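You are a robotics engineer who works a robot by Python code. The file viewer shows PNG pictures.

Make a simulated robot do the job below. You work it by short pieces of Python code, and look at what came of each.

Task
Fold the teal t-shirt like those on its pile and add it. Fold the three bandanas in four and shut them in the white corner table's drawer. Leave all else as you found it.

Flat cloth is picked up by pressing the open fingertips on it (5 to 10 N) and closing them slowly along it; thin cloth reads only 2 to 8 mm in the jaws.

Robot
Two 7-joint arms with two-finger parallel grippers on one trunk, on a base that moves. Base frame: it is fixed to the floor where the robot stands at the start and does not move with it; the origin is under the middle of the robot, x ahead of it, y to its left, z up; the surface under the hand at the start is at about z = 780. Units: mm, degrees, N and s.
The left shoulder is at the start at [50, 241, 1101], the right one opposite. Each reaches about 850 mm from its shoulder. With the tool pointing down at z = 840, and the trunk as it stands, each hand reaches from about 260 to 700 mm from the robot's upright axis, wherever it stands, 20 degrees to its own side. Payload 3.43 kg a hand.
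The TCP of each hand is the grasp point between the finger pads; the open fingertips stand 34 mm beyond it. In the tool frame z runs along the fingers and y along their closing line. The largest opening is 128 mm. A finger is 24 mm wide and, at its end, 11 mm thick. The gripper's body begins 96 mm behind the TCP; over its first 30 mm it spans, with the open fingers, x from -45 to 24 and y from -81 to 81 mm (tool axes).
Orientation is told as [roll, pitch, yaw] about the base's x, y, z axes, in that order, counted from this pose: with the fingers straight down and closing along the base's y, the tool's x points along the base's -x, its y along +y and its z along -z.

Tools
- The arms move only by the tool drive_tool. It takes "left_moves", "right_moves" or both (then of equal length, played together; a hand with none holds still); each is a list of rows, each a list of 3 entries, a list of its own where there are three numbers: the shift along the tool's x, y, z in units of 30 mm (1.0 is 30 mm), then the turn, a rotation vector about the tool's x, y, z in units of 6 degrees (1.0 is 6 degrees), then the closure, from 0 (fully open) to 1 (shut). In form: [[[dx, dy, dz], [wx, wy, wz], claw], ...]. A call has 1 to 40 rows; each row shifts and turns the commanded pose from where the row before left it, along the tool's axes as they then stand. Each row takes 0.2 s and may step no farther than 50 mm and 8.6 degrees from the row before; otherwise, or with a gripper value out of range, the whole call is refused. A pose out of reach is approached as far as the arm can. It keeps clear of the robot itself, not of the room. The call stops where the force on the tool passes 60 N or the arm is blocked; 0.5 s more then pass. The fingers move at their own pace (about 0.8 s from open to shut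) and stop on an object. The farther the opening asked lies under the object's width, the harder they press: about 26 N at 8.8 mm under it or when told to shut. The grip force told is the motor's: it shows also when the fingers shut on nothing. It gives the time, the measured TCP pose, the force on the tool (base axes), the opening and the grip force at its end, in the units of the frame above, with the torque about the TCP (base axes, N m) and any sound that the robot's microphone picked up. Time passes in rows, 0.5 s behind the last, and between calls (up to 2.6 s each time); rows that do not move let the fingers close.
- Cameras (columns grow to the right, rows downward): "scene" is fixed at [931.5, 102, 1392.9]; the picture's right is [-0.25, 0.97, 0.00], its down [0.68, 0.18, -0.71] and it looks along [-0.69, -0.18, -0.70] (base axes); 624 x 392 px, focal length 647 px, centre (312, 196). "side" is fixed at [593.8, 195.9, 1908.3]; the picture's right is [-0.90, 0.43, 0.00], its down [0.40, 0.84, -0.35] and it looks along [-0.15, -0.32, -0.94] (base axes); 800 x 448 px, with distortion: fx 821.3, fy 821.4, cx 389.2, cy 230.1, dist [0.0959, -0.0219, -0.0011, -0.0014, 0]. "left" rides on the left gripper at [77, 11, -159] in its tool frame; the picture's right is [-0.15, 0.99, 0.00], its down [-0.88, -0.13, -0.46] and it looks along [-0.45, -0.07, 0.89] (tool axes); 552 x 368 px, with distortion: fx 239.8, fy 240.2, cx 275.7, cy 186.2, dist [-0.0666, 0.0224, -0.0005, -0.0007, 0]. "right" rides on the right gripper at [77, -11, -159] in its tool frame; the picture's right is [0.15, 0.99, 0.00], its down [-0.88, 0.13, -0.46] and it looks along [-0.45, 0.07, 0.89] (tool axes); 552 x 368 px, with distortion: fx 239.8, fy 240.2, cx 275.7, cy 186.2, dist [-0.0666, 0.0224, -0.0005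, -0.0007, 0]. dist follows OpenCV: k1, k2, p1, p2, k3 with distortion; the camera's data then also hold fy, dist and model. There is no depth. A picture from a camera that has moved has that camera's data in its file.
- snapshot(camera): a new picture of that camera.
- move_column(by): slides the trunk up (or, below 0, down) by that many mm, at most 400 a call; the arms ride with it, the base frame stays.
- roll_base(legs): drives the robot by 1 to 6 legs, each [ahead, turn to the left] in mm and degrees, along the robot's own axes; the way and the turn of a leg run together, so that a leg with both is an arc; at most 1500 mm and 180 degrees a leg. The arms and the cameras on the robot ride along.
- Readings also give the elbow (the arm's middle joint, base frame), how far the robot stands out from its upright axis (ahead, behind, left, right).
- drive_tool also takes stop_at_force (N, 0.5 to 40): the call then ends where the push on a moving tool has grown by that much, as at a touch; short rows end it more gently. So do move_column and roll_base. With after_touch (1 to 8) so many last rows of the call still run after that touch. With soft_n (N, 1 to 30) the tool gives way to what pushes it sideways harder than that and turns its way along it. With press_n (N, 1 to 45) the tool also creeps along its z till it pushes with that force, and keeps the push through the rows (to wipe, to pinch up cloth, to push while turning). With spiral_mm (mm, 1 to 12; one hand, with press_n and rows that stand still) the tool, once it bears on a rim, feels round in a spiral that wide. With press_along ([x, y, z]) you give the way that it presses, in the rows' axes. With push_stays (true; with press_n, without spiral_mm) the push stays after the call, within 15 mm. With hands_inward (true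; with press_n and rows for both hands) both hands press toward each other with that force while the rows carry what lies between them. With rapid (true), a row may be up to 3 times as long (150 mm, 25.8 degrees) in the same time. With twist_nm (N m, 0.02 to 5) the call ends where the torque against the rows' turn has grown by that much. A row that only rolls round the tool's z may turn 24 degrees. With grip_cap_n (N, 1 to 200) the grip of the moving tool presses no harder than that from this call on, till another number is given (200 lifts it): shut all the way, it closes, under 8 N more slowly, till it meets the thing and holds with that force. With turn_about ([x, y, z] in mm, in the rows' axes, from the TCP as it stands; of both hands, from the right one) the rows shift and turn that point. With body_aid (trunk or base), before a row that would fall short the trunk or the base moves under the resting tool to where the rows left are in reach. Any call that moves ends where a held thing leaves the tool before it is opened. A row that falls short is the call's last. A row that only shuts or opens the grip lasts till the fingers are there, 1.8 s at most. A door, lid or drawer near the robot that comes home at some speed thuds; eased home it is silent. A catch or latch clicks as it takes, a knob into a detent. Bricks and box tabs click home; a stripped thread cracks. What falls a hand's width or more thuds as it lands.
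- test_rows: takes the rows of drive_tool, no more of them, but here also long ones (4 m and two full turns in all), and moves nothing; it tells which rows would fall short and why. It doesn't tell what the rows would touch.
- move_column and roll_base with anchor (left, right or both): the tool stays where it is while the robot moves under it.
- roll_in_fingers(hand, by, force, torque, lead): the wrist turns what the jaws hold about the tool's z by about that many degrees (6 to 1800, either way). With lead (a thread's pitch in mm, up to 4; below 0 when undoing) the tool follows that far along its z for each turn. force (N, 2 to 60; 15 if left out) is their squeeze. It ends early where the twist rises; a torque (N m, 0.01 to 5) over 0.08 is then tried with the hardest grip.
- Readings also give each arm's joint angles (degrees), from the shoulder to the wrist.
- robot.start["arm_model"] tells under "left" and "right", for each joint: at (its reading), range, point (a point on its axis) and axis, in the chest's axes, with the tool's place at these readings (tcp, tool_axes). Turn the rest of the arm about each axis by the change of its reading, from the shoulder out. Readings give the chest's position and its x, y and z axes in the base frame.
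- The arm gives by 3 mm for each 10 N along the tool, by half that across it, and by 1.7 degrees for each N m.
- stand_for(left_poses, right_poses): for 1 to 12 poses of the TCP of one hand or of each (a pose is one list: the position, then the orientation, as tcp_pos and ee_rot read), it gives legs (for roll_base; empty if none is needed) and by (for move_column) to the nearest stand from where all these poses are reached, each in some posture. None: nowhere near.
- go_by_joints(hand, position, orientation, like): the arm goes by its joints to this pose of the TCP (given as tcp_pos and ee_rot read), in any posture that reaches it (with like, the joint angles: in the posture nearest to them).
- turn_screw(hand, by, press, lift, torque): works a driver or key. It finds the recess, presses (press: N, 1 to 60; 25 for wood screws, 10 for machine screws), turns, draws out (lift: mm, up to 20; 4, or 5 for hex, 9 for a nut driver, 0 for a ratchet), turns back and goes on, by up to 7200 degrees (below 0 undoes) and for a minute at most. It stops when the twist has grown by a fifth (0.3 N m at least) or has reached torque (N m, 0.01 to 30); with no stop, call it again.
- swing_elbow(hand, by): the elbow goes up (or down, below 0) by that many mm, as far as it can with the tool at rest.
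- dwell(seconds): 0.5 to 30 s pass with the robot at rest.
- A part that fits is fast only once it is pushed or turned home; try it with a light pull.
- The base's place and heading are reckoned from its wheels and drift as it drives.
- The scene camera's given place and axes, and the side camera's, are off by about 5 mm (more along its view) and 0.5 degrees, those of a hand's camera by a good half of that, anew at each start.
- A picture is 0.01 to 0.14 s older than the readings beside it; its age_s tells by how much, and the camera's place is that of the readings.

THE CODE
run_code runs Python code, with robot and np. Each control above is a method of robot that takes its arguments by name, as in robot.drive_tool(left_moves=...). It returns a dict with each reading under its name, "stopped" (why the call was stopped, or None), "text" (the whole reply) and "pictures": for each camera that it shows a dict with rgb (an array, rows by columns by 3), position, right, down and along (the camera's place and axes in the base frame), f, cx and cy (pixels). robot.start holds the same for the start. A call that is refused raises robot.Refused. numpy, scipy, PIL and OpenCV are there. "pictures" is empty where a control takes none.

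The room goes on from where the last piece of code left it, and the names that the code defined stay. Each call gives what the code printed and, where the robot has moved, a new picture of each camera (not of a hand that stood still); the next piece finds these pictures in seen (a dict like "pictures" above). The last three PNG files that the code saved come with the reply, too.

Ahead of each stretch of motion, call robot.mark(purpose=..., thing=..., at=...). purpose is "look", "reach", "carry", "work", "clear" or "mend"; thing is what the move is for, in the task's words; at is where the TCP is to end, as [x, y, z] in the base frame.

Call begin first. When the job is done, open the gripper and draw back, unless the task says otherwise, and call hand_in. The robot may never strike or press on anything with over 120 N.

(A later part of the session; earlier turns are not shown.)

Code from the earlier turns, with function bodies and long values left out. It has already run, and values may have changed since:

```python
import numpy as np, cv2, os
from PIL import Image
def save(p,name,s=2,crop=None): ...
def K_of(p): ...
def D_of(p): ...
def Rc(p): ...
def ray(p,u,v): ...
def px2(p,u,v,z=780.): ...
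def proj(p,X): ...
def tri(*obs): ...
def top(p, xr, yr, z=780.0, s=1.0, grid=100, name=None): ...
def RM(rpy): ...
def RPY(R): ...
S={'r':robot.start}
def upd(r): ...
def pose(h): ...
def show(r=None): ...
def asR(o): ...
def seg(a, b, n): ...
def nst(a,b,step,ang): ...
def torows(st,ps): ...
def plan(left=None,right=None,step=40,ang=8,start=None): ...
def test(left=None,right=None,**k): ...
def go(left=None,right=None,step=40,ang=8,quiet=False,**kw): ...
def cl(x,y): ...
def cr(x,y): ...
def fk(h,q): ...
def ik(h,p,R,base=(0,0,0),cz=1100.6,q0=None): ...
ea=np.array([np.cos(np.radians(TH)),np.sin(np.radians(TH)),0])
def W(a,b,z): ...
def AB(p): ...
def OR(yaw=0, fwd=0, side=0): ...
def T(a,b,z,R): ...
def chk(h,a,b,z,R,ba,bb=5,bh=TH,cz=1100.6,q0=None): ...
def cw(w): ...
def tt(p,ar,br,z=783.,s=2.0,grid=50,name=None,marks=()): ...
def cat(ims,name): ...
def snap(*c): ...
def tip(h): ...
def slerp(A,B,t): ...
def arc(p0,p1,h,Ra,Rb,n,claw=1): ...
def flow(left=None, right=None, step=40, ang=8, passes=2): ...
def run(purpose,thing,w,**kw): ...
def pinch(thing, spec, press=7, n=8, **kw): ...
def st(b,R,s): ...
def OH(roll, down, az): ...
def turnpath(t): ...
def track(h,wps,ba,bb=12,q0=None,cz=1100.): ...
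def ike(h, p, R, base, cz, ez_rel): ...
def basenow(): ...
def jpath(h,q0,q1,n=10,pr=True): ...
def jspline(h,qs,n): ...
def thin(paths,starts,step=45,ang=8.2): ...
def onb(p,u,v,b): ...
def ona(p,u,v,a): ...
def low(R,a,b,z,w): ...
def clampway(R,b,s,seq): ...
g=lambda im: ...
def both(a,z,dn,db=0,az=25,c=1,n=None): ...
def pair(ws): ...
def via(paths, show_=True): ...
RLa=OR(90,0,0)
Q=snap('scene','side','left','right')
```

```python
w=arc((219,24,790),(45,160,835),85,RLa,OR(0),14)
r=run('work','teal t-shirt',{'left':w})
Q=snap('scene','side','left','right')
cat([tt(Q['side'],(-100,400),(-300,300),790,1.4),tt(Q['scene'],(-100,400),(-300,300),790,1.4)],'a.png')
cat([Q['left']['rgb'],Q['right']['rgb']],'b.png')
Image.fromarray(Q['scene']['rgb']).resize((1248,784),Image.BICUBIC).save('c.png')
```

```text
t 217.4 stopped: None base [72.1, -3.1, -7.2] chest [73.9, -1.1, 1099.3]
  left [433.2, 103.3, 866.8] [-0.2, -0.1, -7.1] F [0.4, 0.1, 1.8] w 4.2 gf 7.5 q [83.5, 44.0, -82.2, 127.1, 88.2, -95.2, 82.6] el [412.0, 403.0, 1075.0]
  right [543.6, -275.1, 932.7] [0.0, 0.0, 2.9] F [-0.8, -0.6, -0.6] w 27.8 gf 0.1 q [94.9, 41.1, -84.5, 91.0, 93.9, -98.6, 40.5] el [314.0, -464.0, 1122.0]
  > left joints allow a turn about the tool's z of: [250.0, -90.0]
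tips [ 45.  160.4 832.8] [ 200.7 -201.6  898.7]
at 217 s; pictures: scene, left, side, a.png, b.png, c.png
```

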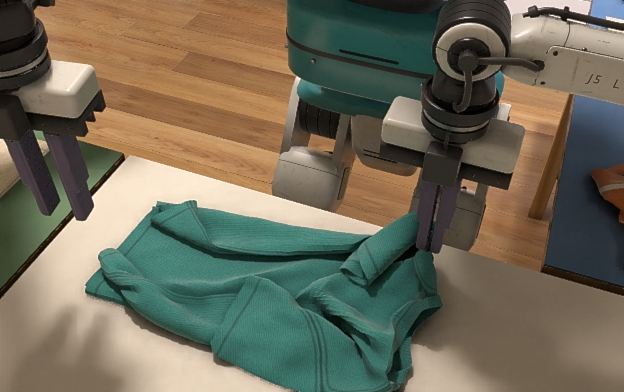

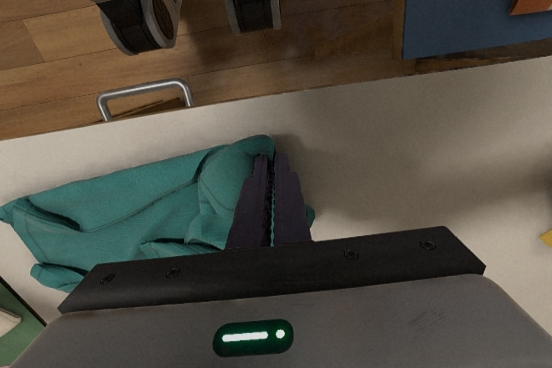

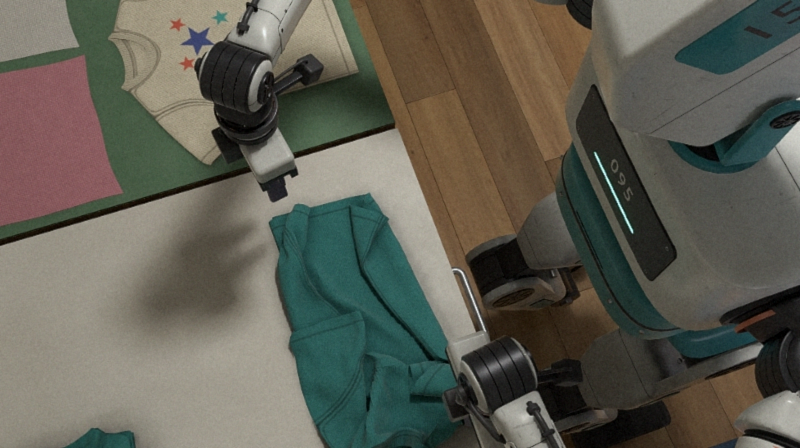

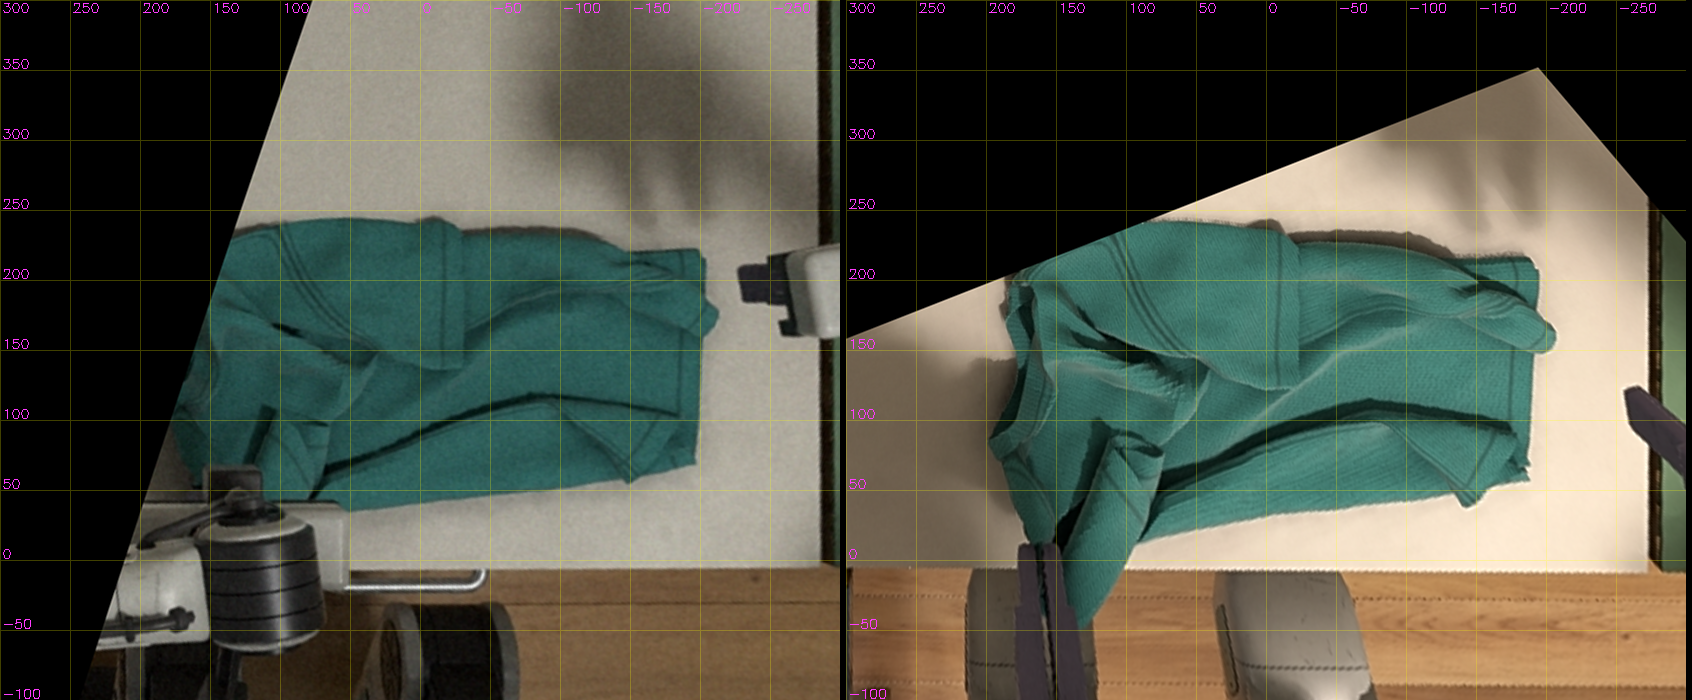

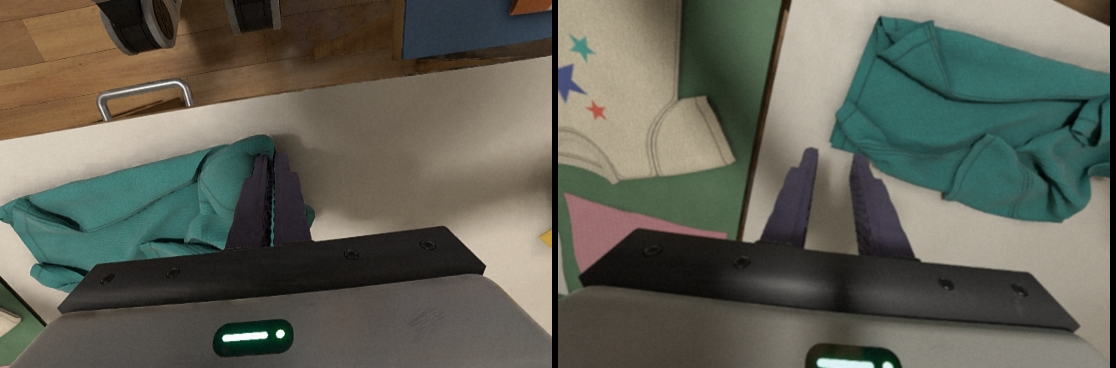

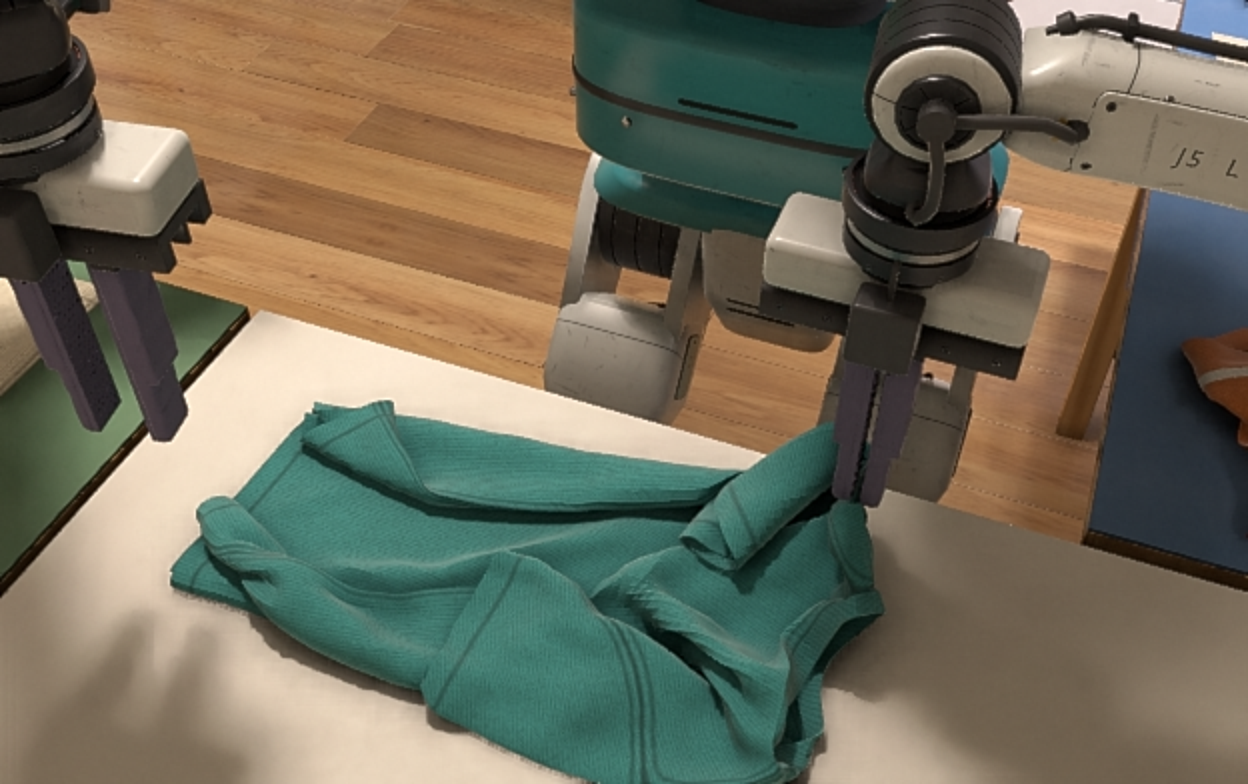

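```python
qr=np.array(S['r']['right_joint angles']);ql=np.array(S['r']['left_joint angles'])
print([ (j['range']) for j in robot.start['arm_model']['right']['joints']] if 'joints' in robot.start['arm_model']['right'] else robot.start['arm_model']['right'])
q=chk('right',222,100,790,OR(90),-300,13,q0=qr)
for zz,f,aa in((1000,10,100),(1150,30,40),(1200,40,20),(1200,55,20),(1220,60,0)):
    q=chk('right',aa,-142,zz,OR(90,f),-300,13,q0=q); ql=chk('left',aa,142,zz,OR(-90,f),-300,13,q0=ql)
for zz,f,aa in((1050,45,200),(900,40,330),(800,35,410)):
    q=chk('right',aa,-142,zz,OR(90,f),-300,13,q0=q); ql=chk('left',aa,142,zz,OR(-90,f),-300,13,q0=ql)
cat([tt(Q['side'],(100,300),(-60,220),795,3,grid=20),tt(Q['right'],(100,300),(-60,220),795,3,grid=20)],'a.png')
```

```text
{'at': [123.59, 59.63, -100.94, 119.42, -66.4, 97.69, -120.21], 'range': [[-66.0, 170.0], [-23.0, 147.0], [-147.0, 147.0], [2.0, 144.0], [-164.0, 164.0], [-115.0, 115.0], [-172.0, 172.0]], 'point': [[50.0, -176.8, 0.0], [50.0, -241.2, 0.0], [89.2, -321.4, 26.0], [196.8, -498.7, 92.9], [260.0, -426.7, 113.6], [361.8, -252.0, 140.8], [361.8, -252.0, 85.8]], 'axis': [[0.0, -1.0, 0.0], [0.5532, 0.0, -0.833], [0.4211, -0.8628, 0.2797], [-0.4067, 0.096, 0.9085], [0.4993, 0.8562, 0.1331], [-0.8639, 0.5037, 0.0006], [-0.0009, -0.0003, -1.0]], 'slides': [False, False, False, False, False, False, False], 'tcp': [361.6, -252.1, -95.2], 'tool_axes': [[-1.0, 0.0007, 0.0009], [0.0007, 1.0, -0.0003], [-0.0009, -0.0003, -1.0]]}
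right (222, 100, 790) err 0.0 [ 86. -12. -91.  46.  87. -87. -32.] elbow [ 348. -158.  -23.] wrist [522.  87. -41.]
right (100, -142, 1000) err 0.0 [ 105.   41.  -75.  116.  102. -105.  -13.] elbow [ 285. -432.   70.] wrist [ 353. -155.  165.]
left (100, 142, 1000) err 0.0 [  99.   35.  -67.  115.   99. -110.   -9.] elbow [311. 403.  49.] wrist [353. 129. 165.]
right (40, -142, 1150) err 0.0 [ 128.   40.  -64.  121.  113. -113.   -3.] elbow [ 241. -427.  160.] wrist [ 205. -155.  283.]
left (40, 142, 1150) err 0.0 [ 128.   35.  -63.  120.  112. -113.    1.] elbow [255. 402. 169.] wrist [205. 129. 283.]
right (20, -142, 1200) err 0.0 [ 139.   40.  -63.  122.  115. -113.   -2.] elbow [ 206. -427.  194.] wrist [ 146. -155.  306.]
left (20, 142, 1200) err 0.0 [ 138.   35.  -63.  120.  113. -113.    2.] elbow [219. 402. 205.] wrist [146. 129. 306.]
right (20, -142, 1200) err 0.0 [ 142.   42.  -61.  135.  108. -110.    5.] elbow [ 193. -435.  197.] wrist [  99. -155.  254.]
left (20, 142, 1200) err 0.0 [ 142.   35.  -62.  133.  106. -111.    9.] elbow [206. 407. 212.] wrist [ 99. 129. 254.]
right (0, -142, 1220) err 0.0 [ 147.   41.  -59.  135.  110. -112.    8.] elbow [ 177. -431.  211.] wrist [  66. -155.  254.]
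left (0, 142, 1220) err 0.0 [ 146.   34.  -60.  133.  108. -112.   12.] elbow [189. 402. 227.] wrist [ 66. 129. 254.]
right (200, -142, 1050) err 0.0 [116.  46. -87. 127.  73. -89.  -9.] elbow [ 258. -449.  101.] wrist [ 309. -155.  140.]
left (200, 142, 1050) err 0.0 [116.  40. -88. 125.  73. -90.  -5.] elbow [273. 426. 112.] wrist [309. 129. 140.]
right (330, -142, 900) err 0.0 [ 98.  37. -99. 102.  57. -69. -17.] elbow [ 306. -414.   31.] wrist [ 456. -155.    6.]
left (330, 142, 900) err 0.0 [  98.   33. -100.  100.   57.  -70.  -15.] elbow [318. 394.  36.] wrist [456. 129.   6.]
right (410, -142, 800) err 0.0 [  87.   25. -100.   71.   61.  -57.  -32.] elbow [ 339. -355.  -19.] wrist [ 555. -155.  -79.]
left (410, 142, 800) err 0.0 [  87.   21. -101.   70.   61.  -57.  -29.] elbow [346. 335. -18.] wrist [555. 129. -79.]
at 217 s; pictures: a.png
```

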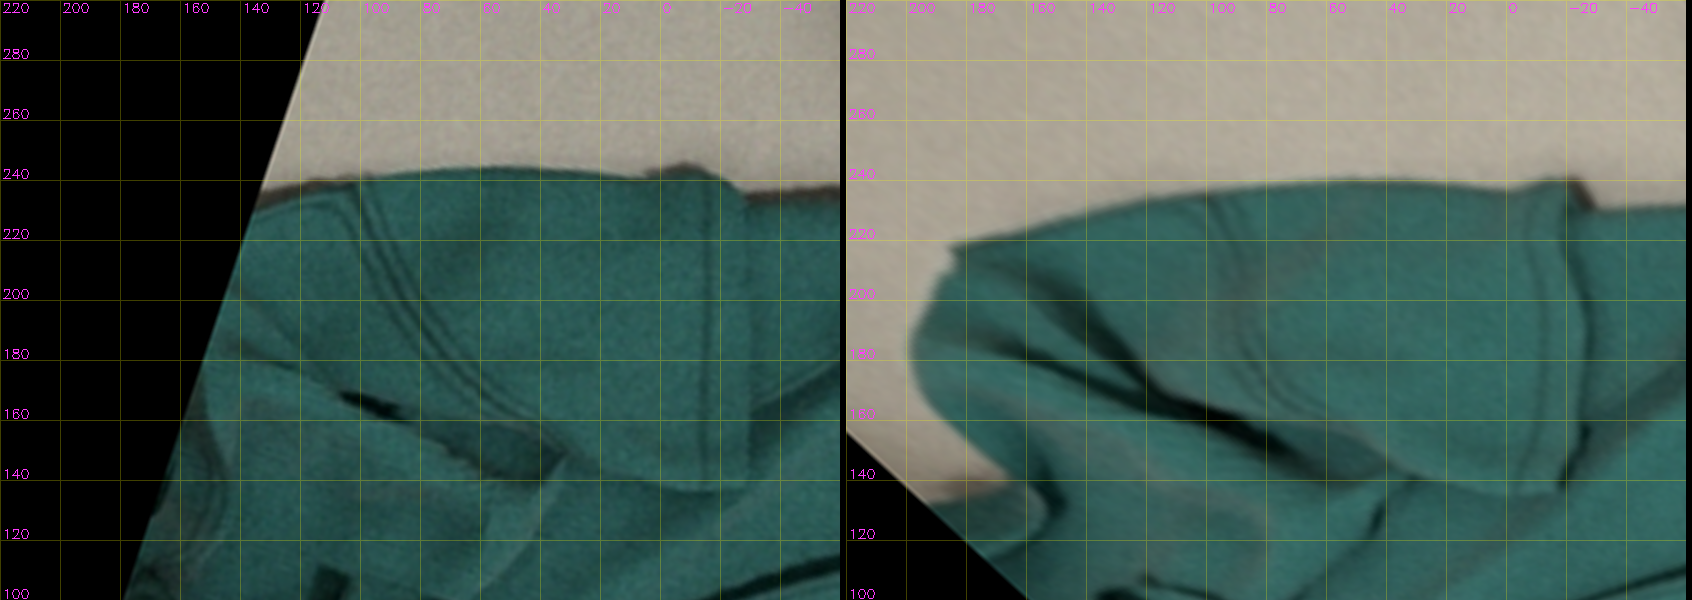

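```python
RRa=OR(90)
w=flow(right=[(T(215,40,865,OR(75)),OR(75),cw(28)),(T(217,100,830,RRa),RRa,cw(28)),(T(217,100,806,RRa),RRa,cw(28))])
r=run('reach','teal t-shirt',w,quiet=True)
if r and not r['stopped']:
    r=pinch('teal t-shirt',{'right':(217,100,803,RRa,np.zeros(3))},press=5,n=7)
```

```text
tips [ 45.2 160.4 832.7] [216.8 100.3 805.9]
t 224.9 stopped: None base [72.1, -3.1, -7.2] chest [74.0, -1.0, 1098.9]
  left [433.5, 103.3, 866.6] [-0.2, -0.1, -6.9] F [0.5, -0.5, 2.5] w 4.2 gf 7.1 q [83.5, 44.0, -82.2, 127.1, 88.2, -95.3, 82.8] el [412.0, 403.0, 1075.0]
  right [596.8, 22.1, 822.0] [-0.2, -0.1, 83.1] F [0.4, -0.2, 2.3] w 0.0 gf 18.7 q [85.2, -10.8, -90.5, 49.4, 86.1, -87.1, -29.8] el [401.0, -206.0, 1074.0]
  > right joints allow a turn about the tool's z of: [200.0, -140.0]
tips [ 45.3 160.4 832.6] [217.4  99.9 788. ]
at 225 s; pictures: scene, right, side
```

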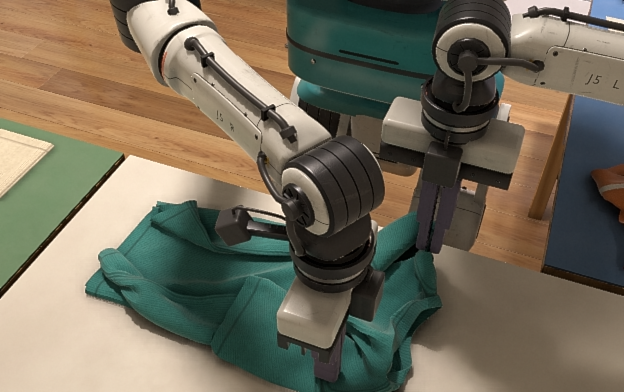

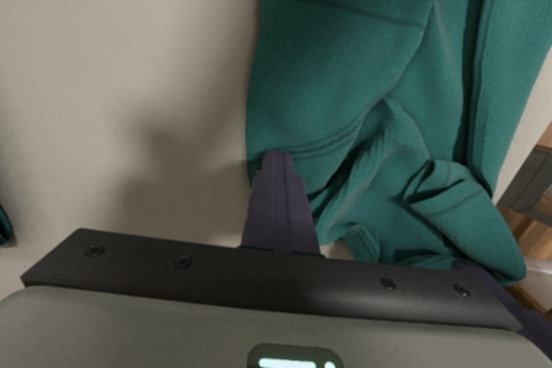

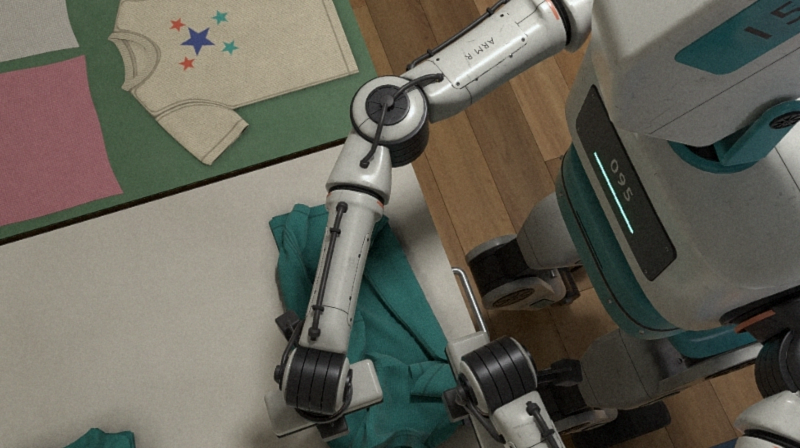

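```python
robot.mark(purpose='mend',thing='teal t-shirt',at=[float(v) for v in T(217,100,798,RRa)])
r=go(right=[(T(217,100,800,RRa),RRa,1,1),(T(216,100,801,RRa),RRa,cw(32),3)],quiet=True)
r=pinch('teal t-shirt',{'right':(216,100,793,RRa,np.zeros(3))},press=7.5,n=7)
```

```text
t 236.4 stopped: None base [72.1, -3.1, -7.2] chest [73.3, -1.0, 1098.9]
  left [433.0, 103.3, 866.9] [-0.2, -0.1, -6.9] F [0.6, -0.6, 2.4] w 4.2 gf 7.2 q [83.5, 44.0, -82.2, 127.1, 88.2, -95.3, 82.8] el [412.0, 403.0, 1075.0]
  right [594.4, 23.1, 818.0] [-0.1, -0.3, 82.8] F [-2.3, -0.5, 7.4] w 5.8 gf 4.8 q [84.4, -10.6, -90.0, 50.0, 85.1, -87.0, -29.2] el [401.0, -207.0, 1069.0]
  > right joints allow a turn about the tool's z of: [200.0, -140.0]
tips [ 44.8 160.3 832.9] [214.8 100.7 784. ]
at 236 s; pictures: scene, right, side
```

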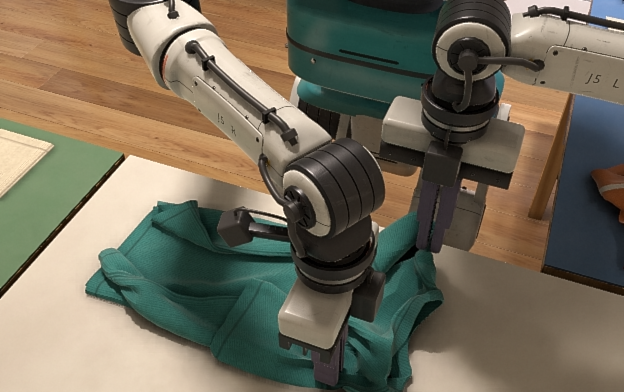

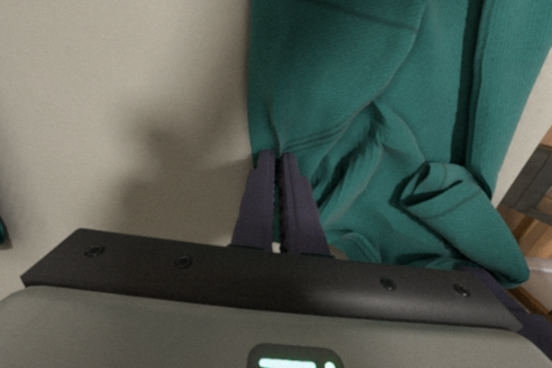

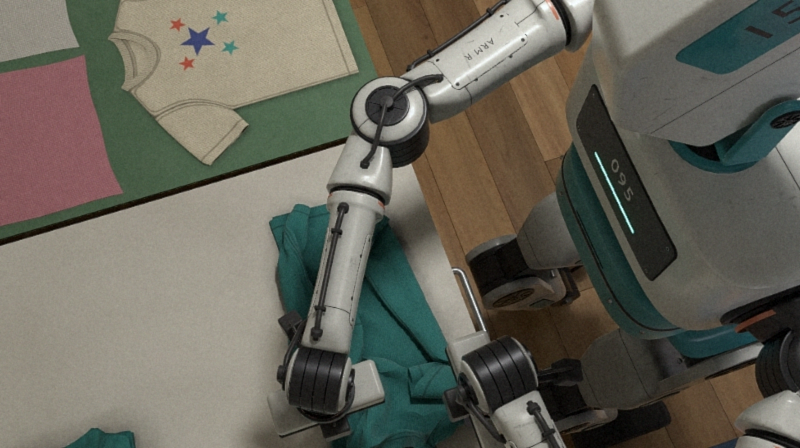

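```python
w=flow(left=[(T(55,165,860,OR(-10)),OR(-10),1),(T(110,180,980,OR(-55,10)),OR(-55,10),1)],
       right=[(T(213,92,840,OR(90)),OR(90),1),(T(185,-30,980,OR(100,10)),OR(100,10),1)],step=25)
r=run('work','teal t-shirt',w)
Q=snap('scene','side','left','right')
cat([Q['left']['rgb'],Q['right']['rgb']],'b.png')
```

```text
t 239.2 stopped: None base [72.2, -3.1, -7.2] chest [73.9, -1.0, 1098.7]
  left [494.4, 114.9, 1013.4] [8.5, -5.8, -62.5] F [-0.5, -1.6, -1.1] w 4.2 gf 7.0 q [105.1, 44.2, -78.2, 117.2, 100.2, -102.0, 19.4] el [403.0, 405.0, 1164.0]
  right [543.0, -102.2, 1009.6] [-9.9, 1.7, 93.0] F [-0.9, 0.9, -1.5] w 3.5 gf 25.9 q [101.5, 17.8, -78.6, 90.5, 91.6, -101.8, -27.3] el [376.0, -359.0, 1163.0]
  > left joints allow a turn about the tool's z of: [190.0, -150.0]
  > right joints allow a turn about the tool's z of: [200.0, -140.0]
tips [110.4 179.5 979.9] [184.9 -30.1 976.1]
at 239 s; pictures: scene, right, left, side, b.png
```

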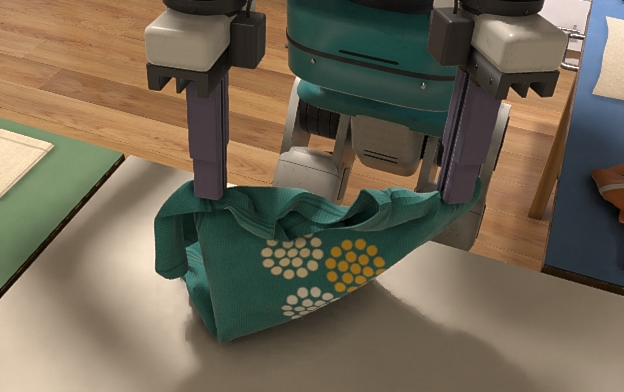

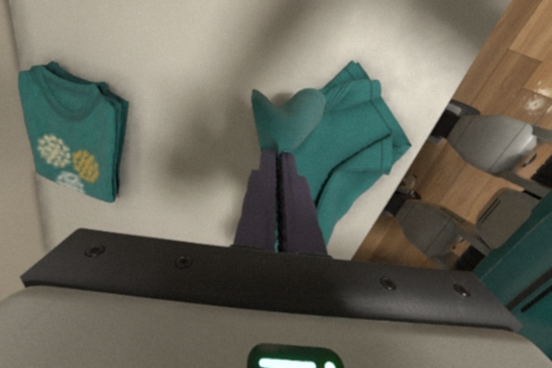

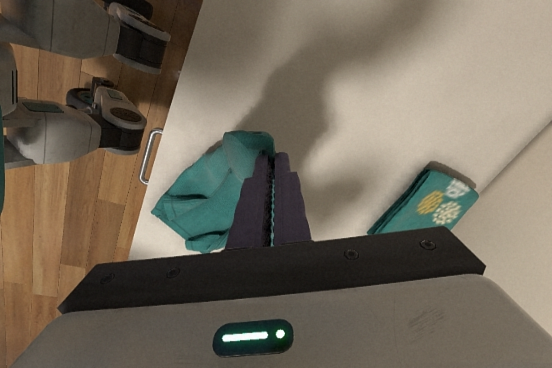

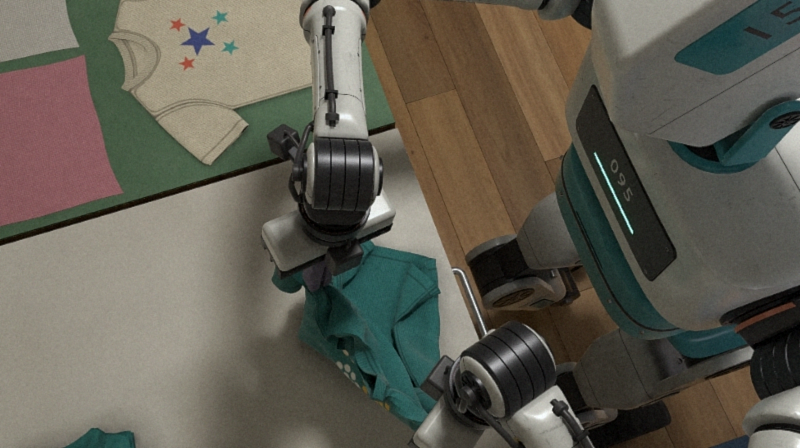

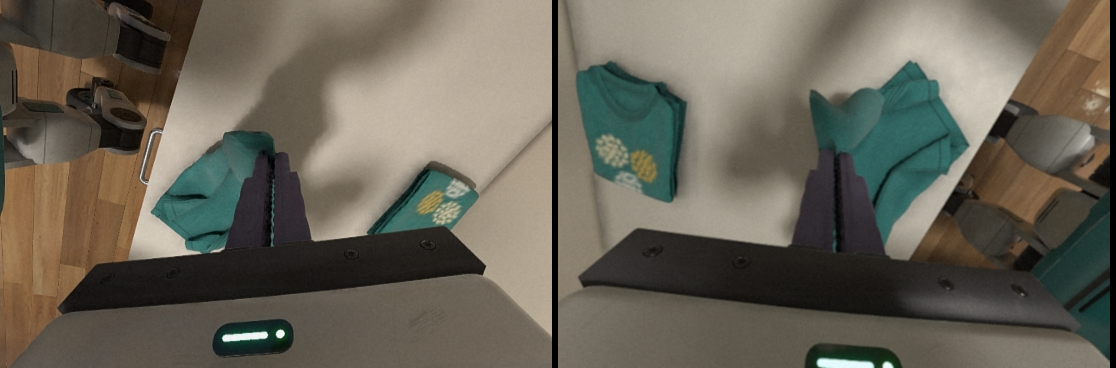

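```python
ql=np.array(S['r']['left_joint angles']);qr=np.array(S['r']['right_joint angles'])
for zz,f,aa in((1100,30,60),(1180,45,0),(1190,45,-45),(1190,55,-45),(1135,40,-45),(1135,50,-45)):
    qr=chk('right',aa,-138,zz,OR(90,f),-300,13,q0=qr); ql=chk('left',aa,138,zz,OR(-90,f),-300,13,q0=ql)
def LR(a,z,f,hb=138,bc=0,c=1): return (T(a,bc+hb,z,OR(-90,f)),OR(-90,f),c),(T(a,bc-hb,z,OR(90,f)),OR(90,f),c)
ws=[LR(80,1120,30,128,30),LR(20,1195,45),LR(-40,1195,48)]
w=flow(left=[x[0] for x in ws],right=[x[1] for x in ws],step=25)
print(robot.test_rows(**plan(w['left'],w['right'],48,8.4))['text'])
```

```text
right (60, -138, 1100) err 0.0 [ 119.   41.  -64.  128.  106. -111.   -0.] elbow [ 262. -430.  127.] wrist [ 225. -151.  233.]
left (60, 138, 1100) err 0.0 [ 121.   36.  -66.  126.  105. -109.    3.] elbow [271. 407. 141.] wrist [225. 125. 233.]
right (0, -138, 1180) err 0.0 [ 138.   39.  -58.  131.  115. -113.    7.] elbow [ 210. -424.  194.] wrist [ 109. -151.  270.]
left (0, 138, 1180) err 0.0 [ 138.   33.  -59.  129.  114. -113.   11.] elbow [222. 396. 207.] wrist [109. 125. 270.]
right (-45, -138, 1190) err 0.0 [ 146.   38.  -57.  130.  125. -113.   12.] elbow [ 181. -420.  217.] wrist [  64. -151.  280.]
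left (-45, 138, 1190) err 0.0 [ 146.   32.  -57.  128.  123. -113.   16.] elbow [194. 391. 231.] wrist [ 64. 125. 280.]
right (-45, -138, 1190) err 0.0 [ 150.   38.  -55.  137.  122. -112.   16.] elbow [ 167. -420.  226.] wrist [  34. -151.  244.]
left (-45, 138, 1190) err 0.0 [ 149.   31.  -56.  135.  120. -112.   21.] elbow [179. 388. 241.] wrist [ 34. 125. 244.]
right (-45, -138, 1135) err 0.0 [ 142.   40.  -59.  137.  126. -108.   16.] elbow [ 195. -427.  203.] wrist [  81. -151.  241.]
left (-45, 138, 1135) err 0.0 [ 141.   33.  -59.  135.  124. -108.   20.] elbow [211. 395. 217.] wrist [ 81. 125. 241.]
right (-45, -138, 1135) err 8.4 [ 140.   34.  -51.  142.  124. -113.   26.] elbow [ 212. -400.  212.] wrist [  50. -146.  217.]
left (-45, 138, 1135) err 0.0 [ 146.   31.  -58.  142.  122. -106.   27.] elbow [194. 386. 234.] wrist [ 48. 125. 208.]
every row is in reach
at 241 s; pictures: scene, side
```

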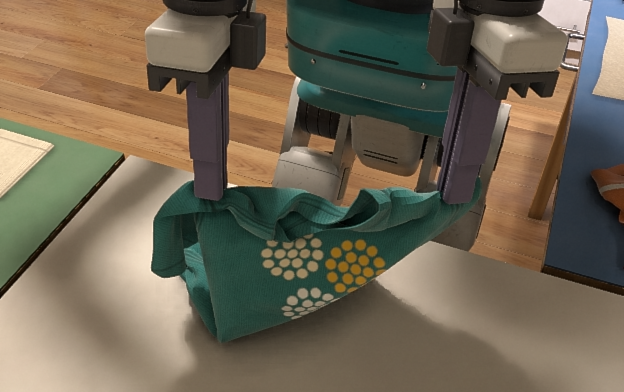

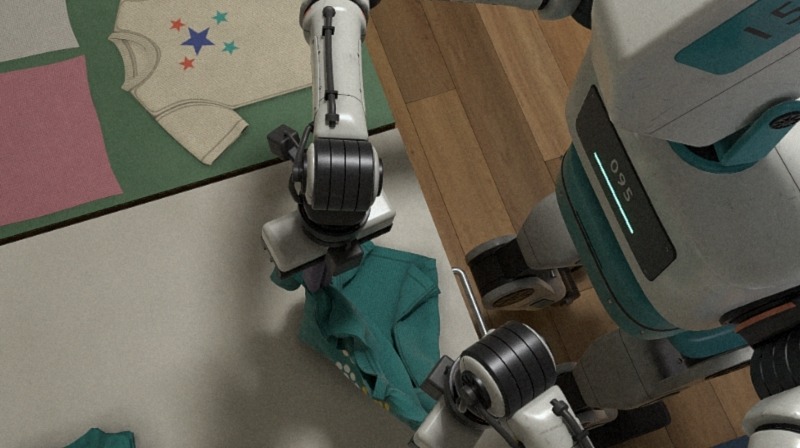

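```python
ws=[LR(85,1120,30,126,30),LR(25,1200,45,134),LR(-35,1200,48,134)]
w=flow(left=[x[0] for x in ws],right=[x[1] for x in ws],step=25)
r=run('work','teal t-shirt',w,grip_cap_n=200)
Q=snap('scene','side','left','right')
Image.fromarray(Q['scene']['rgb']).resize((1248,784),Image.BICUBIC).save('c.png')
```

```text
t 244.5 stopped: None base [72.1, -3.1, -7.2] chest [74.1, -1.0, 1098.3]
  left [325.5, 90.1, 1223.3] [48.2, 0.2, -97.4] F [-0.4, -2.2, -0.9] w 3.8 gf 6.5 q [155.0, 35.4, -66.4, 127.3, 122.2, -106.3, 9.3] el [277.0, 382.0, 1340.0]
  right [292.8, -174.3, 1222.9] [-48.1, 0.1, 83.2] F [1.4, 2.7, 0.4] w 3.2 gf 25.9 q [156.7, 41.2, -67.9, 129.1, 123.7, -105.8, 5.4] el [160.0, -446.0, 1327.0]
  > left joints allow a turn about the tool's z of: [130.0, -140.0]
  > right joints allow a turn about the tool's z of: [170.0, -150.0]
tips [ -35.   134.2 1200.6] [ -35.2 -132.1 1200.2]
at 244 s; pictures: scene, right, left, side, c.png
```

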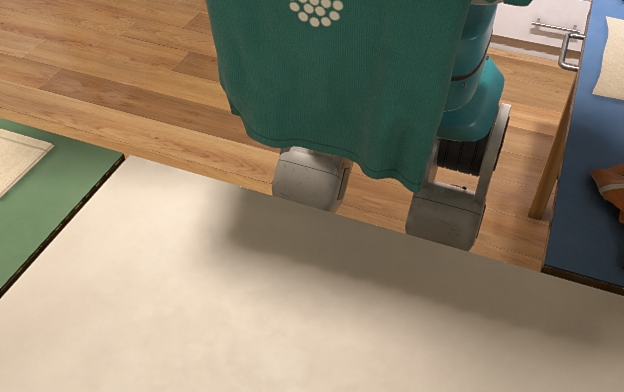

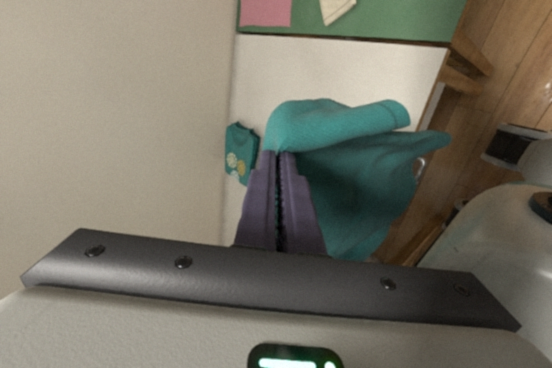

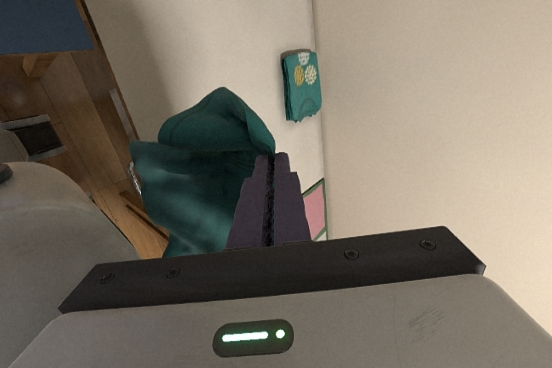

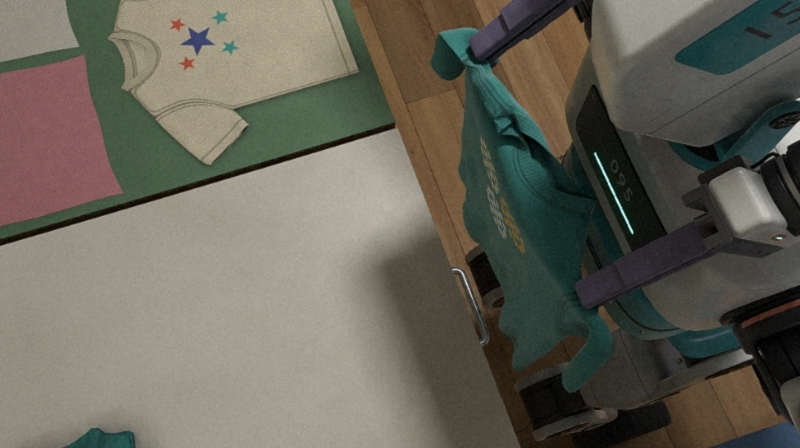

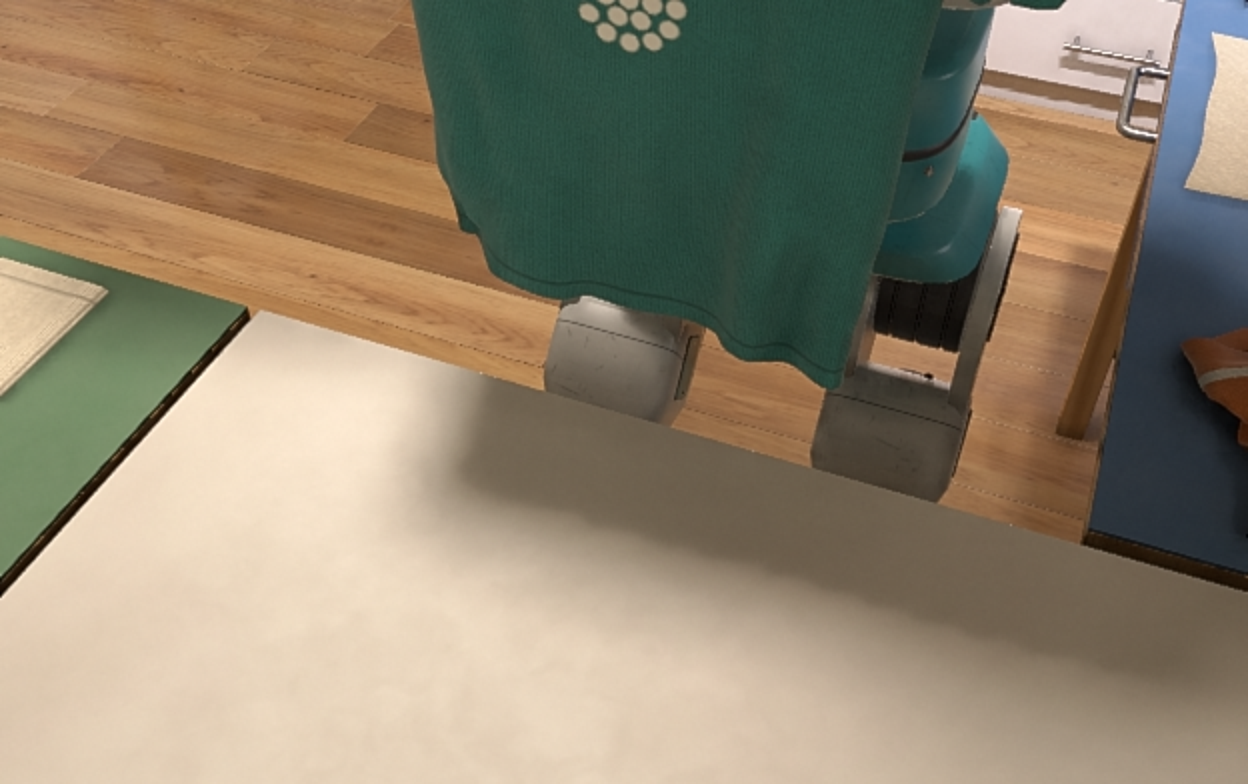

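```python
ws=[LR(-35,1135,40,138),LR(-10,1110,35,139),LR(80,1100,30,139),LR(160,1065,28,139)]
w=flow(left=[x[0] for x in ws],right=[x[1] for x in ws],step=25)
r=run('work','teal t-shirt',w,quiet=True)
if r and not r['stopped']:
    robot.mark(purpose='work',thing='teal t-shirt',at=[float(v) for v in pose('right')[0]+50*ea])
    r=upd(robot.roll_base(legs=[[50,0]]));show(r);print(tip('left'),tip('right'))
Q=snap('scene','side','left','right')
Image.fromarray(Q['scene']['rgb']).resize((1248,784),Image.BICUBIC).save('c.png')
```

```text
NOT RUN left hand would fall short: row 4 (row 4: the arm would meet the robot's body; short by 4.0 mm and 1.0 degrees; another posture of the arm reaches the last pose; with body_aid the robot looks for a place from which the rows are in reach)
right hand would fall short: row 4 (row 4: the arm would meet the robot's body; short by 7.0 mm and 1.0 degrees; another posture of the arm reaches the last pose; with body_aid the robot looks for a place from which the rows are in reach)
at 247 s; pictures: scene, side, c.png
```

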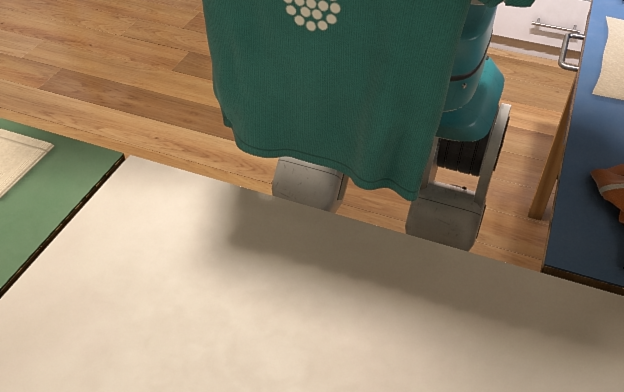

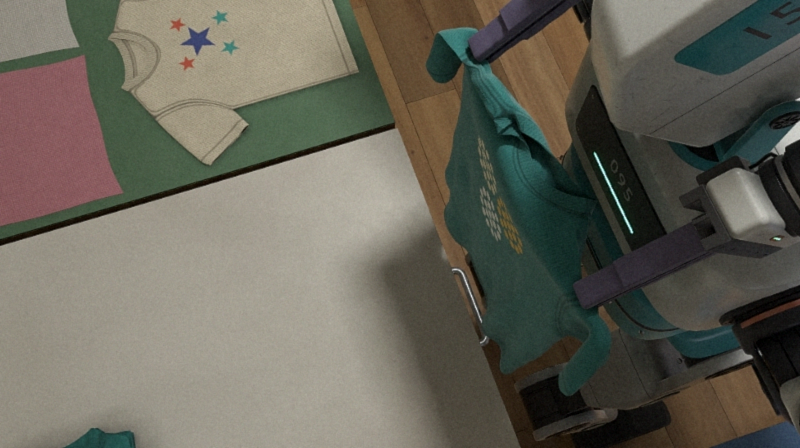

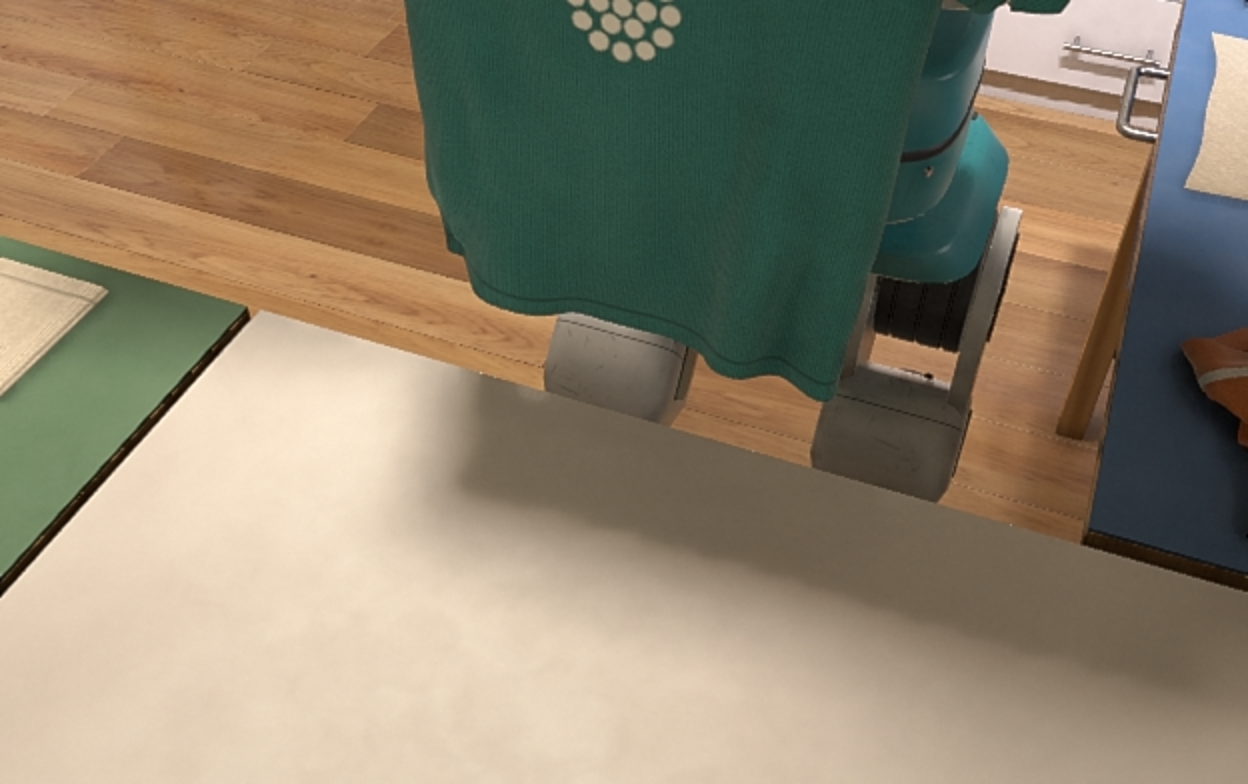

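```python
for u,v in ((445,215),(450,235),(482,335),(505,372),(455,150)): print(AB(px2(Q['side'],u,v,812)))
for u,v in ((237,145),(270,156),(320,160),(370,189),(412,200),(225,125)): print('sc',AB(px2(Q['scene'],u,v,812)))
for ws in ([LR(-35,1150,38,138),LR(-10,1120,32,139),LR(80,1100,28,139),LR(160,1065,26,139)],
           [LR(-42,1165,40,138),LR(-30,1125,30,139),LR(60,1105,26,139),LR(160,1065,26,139)],
           [LR(-42,1165,40,140),LR(-35,1135,33,140),LR(60,1105,26,139),LR(160,1065,26,139)]):
    w=flow(left=[x[0] for x in ws],right=[x[1] for x in ws],step=25)
    print(robot.test_rows(**plan(w['left'],w['right'],48,8.4))['text'])
```

```text
[ -21.5 -119.2  812. ]
[-17.8 -88.1 812. ]
[ -9.6  62.  812. ]
[-20.9 118.6 812. ]
[ -70.5 -212.1  812. ]
sc [ -59.8 -126.8  812. ]
sc [-55.5 -74.9 812. ]
sc [-72.7  -8.8 812. ]
sc [-43.7  71.2 812. ]
sc [-44.1 126.9 812. ]
sc [ -93.3 -162.3  812. ]
every row is in reach
every row is in reach
every row is in reach
at 248 s; pictures: scene, side
```

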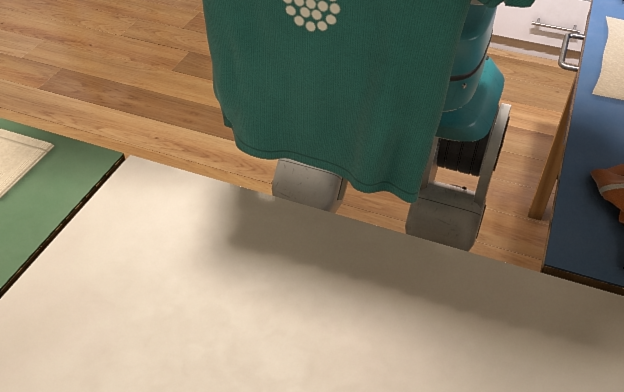

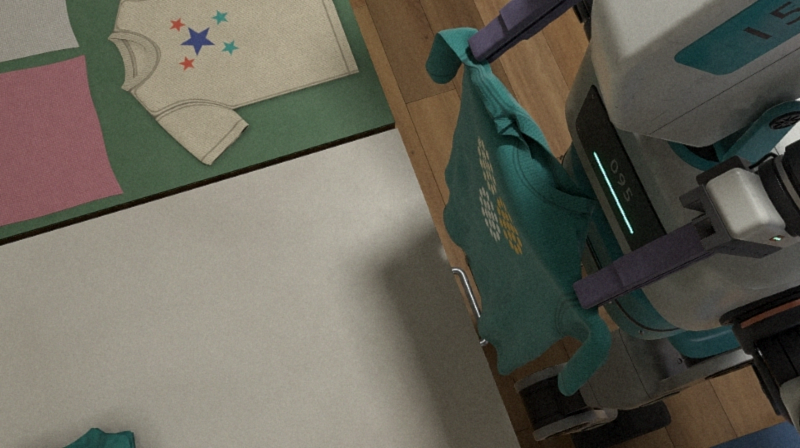

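```python
ws=[LR(-46,1168,40,139),LR(-42,1122,28,139),LR(-10,1098,24,139),LR(70,1085,24,139),LR(160,1050,24,139)]
w=flow(left=[x[0] for x in ws],right=[x[1] for x in ws],step=22)
r=run('work','teal t-shirt',w,quiet=True)
if r and not r['stopped']:
    robot.mark(purpose='work',thing='teal t-shirt',at=[float(v) for v in pose('right')[0]+50*ea])
    r=upd(robot.roll_base(legs=[[50,0]]));show(r);print(tip('left'),tip('right'))
    Q=snap('scene','side','left','right')
    Image.fromarray(Q['scene']['rgb']).resize((1248,784),Image.BICUBIC).save('c.png')
```

```text
tips [ 159.   138.1 1048.1] [ 159.6 -139.2 1050. ]
t 252.1 stopped: None base [122.2, -5.4, -7.2] chest [123.6, -7.2, 1098.2]
  left [579.6, 63.5, 1079.2] [23.4, -0.4, -97.0] F [0.2, -3.8, -0.1] w 3.8 gf 6.0 q [122.1, 36.9, -88.5, 111.4, 99.0, -93.4, -14.9] el [442.0, 368.0, 1237.0]
  right [546.6, -212.4, 1080.9] [-23.9, -0.2, 82.9] F [0.6, 4.0, -0.7] w 3.2 gf 26.2 q [122.9, 41.3, -89.2, 113.0, 98.9, -93.4, -17.9] el [325.0, -466.0, 1232.0]
[ 208.6  138.6 1048. ] [ 209.8 -139.  1049.8]
at 252 s; pictures: scene, right, left, side, c.png
```

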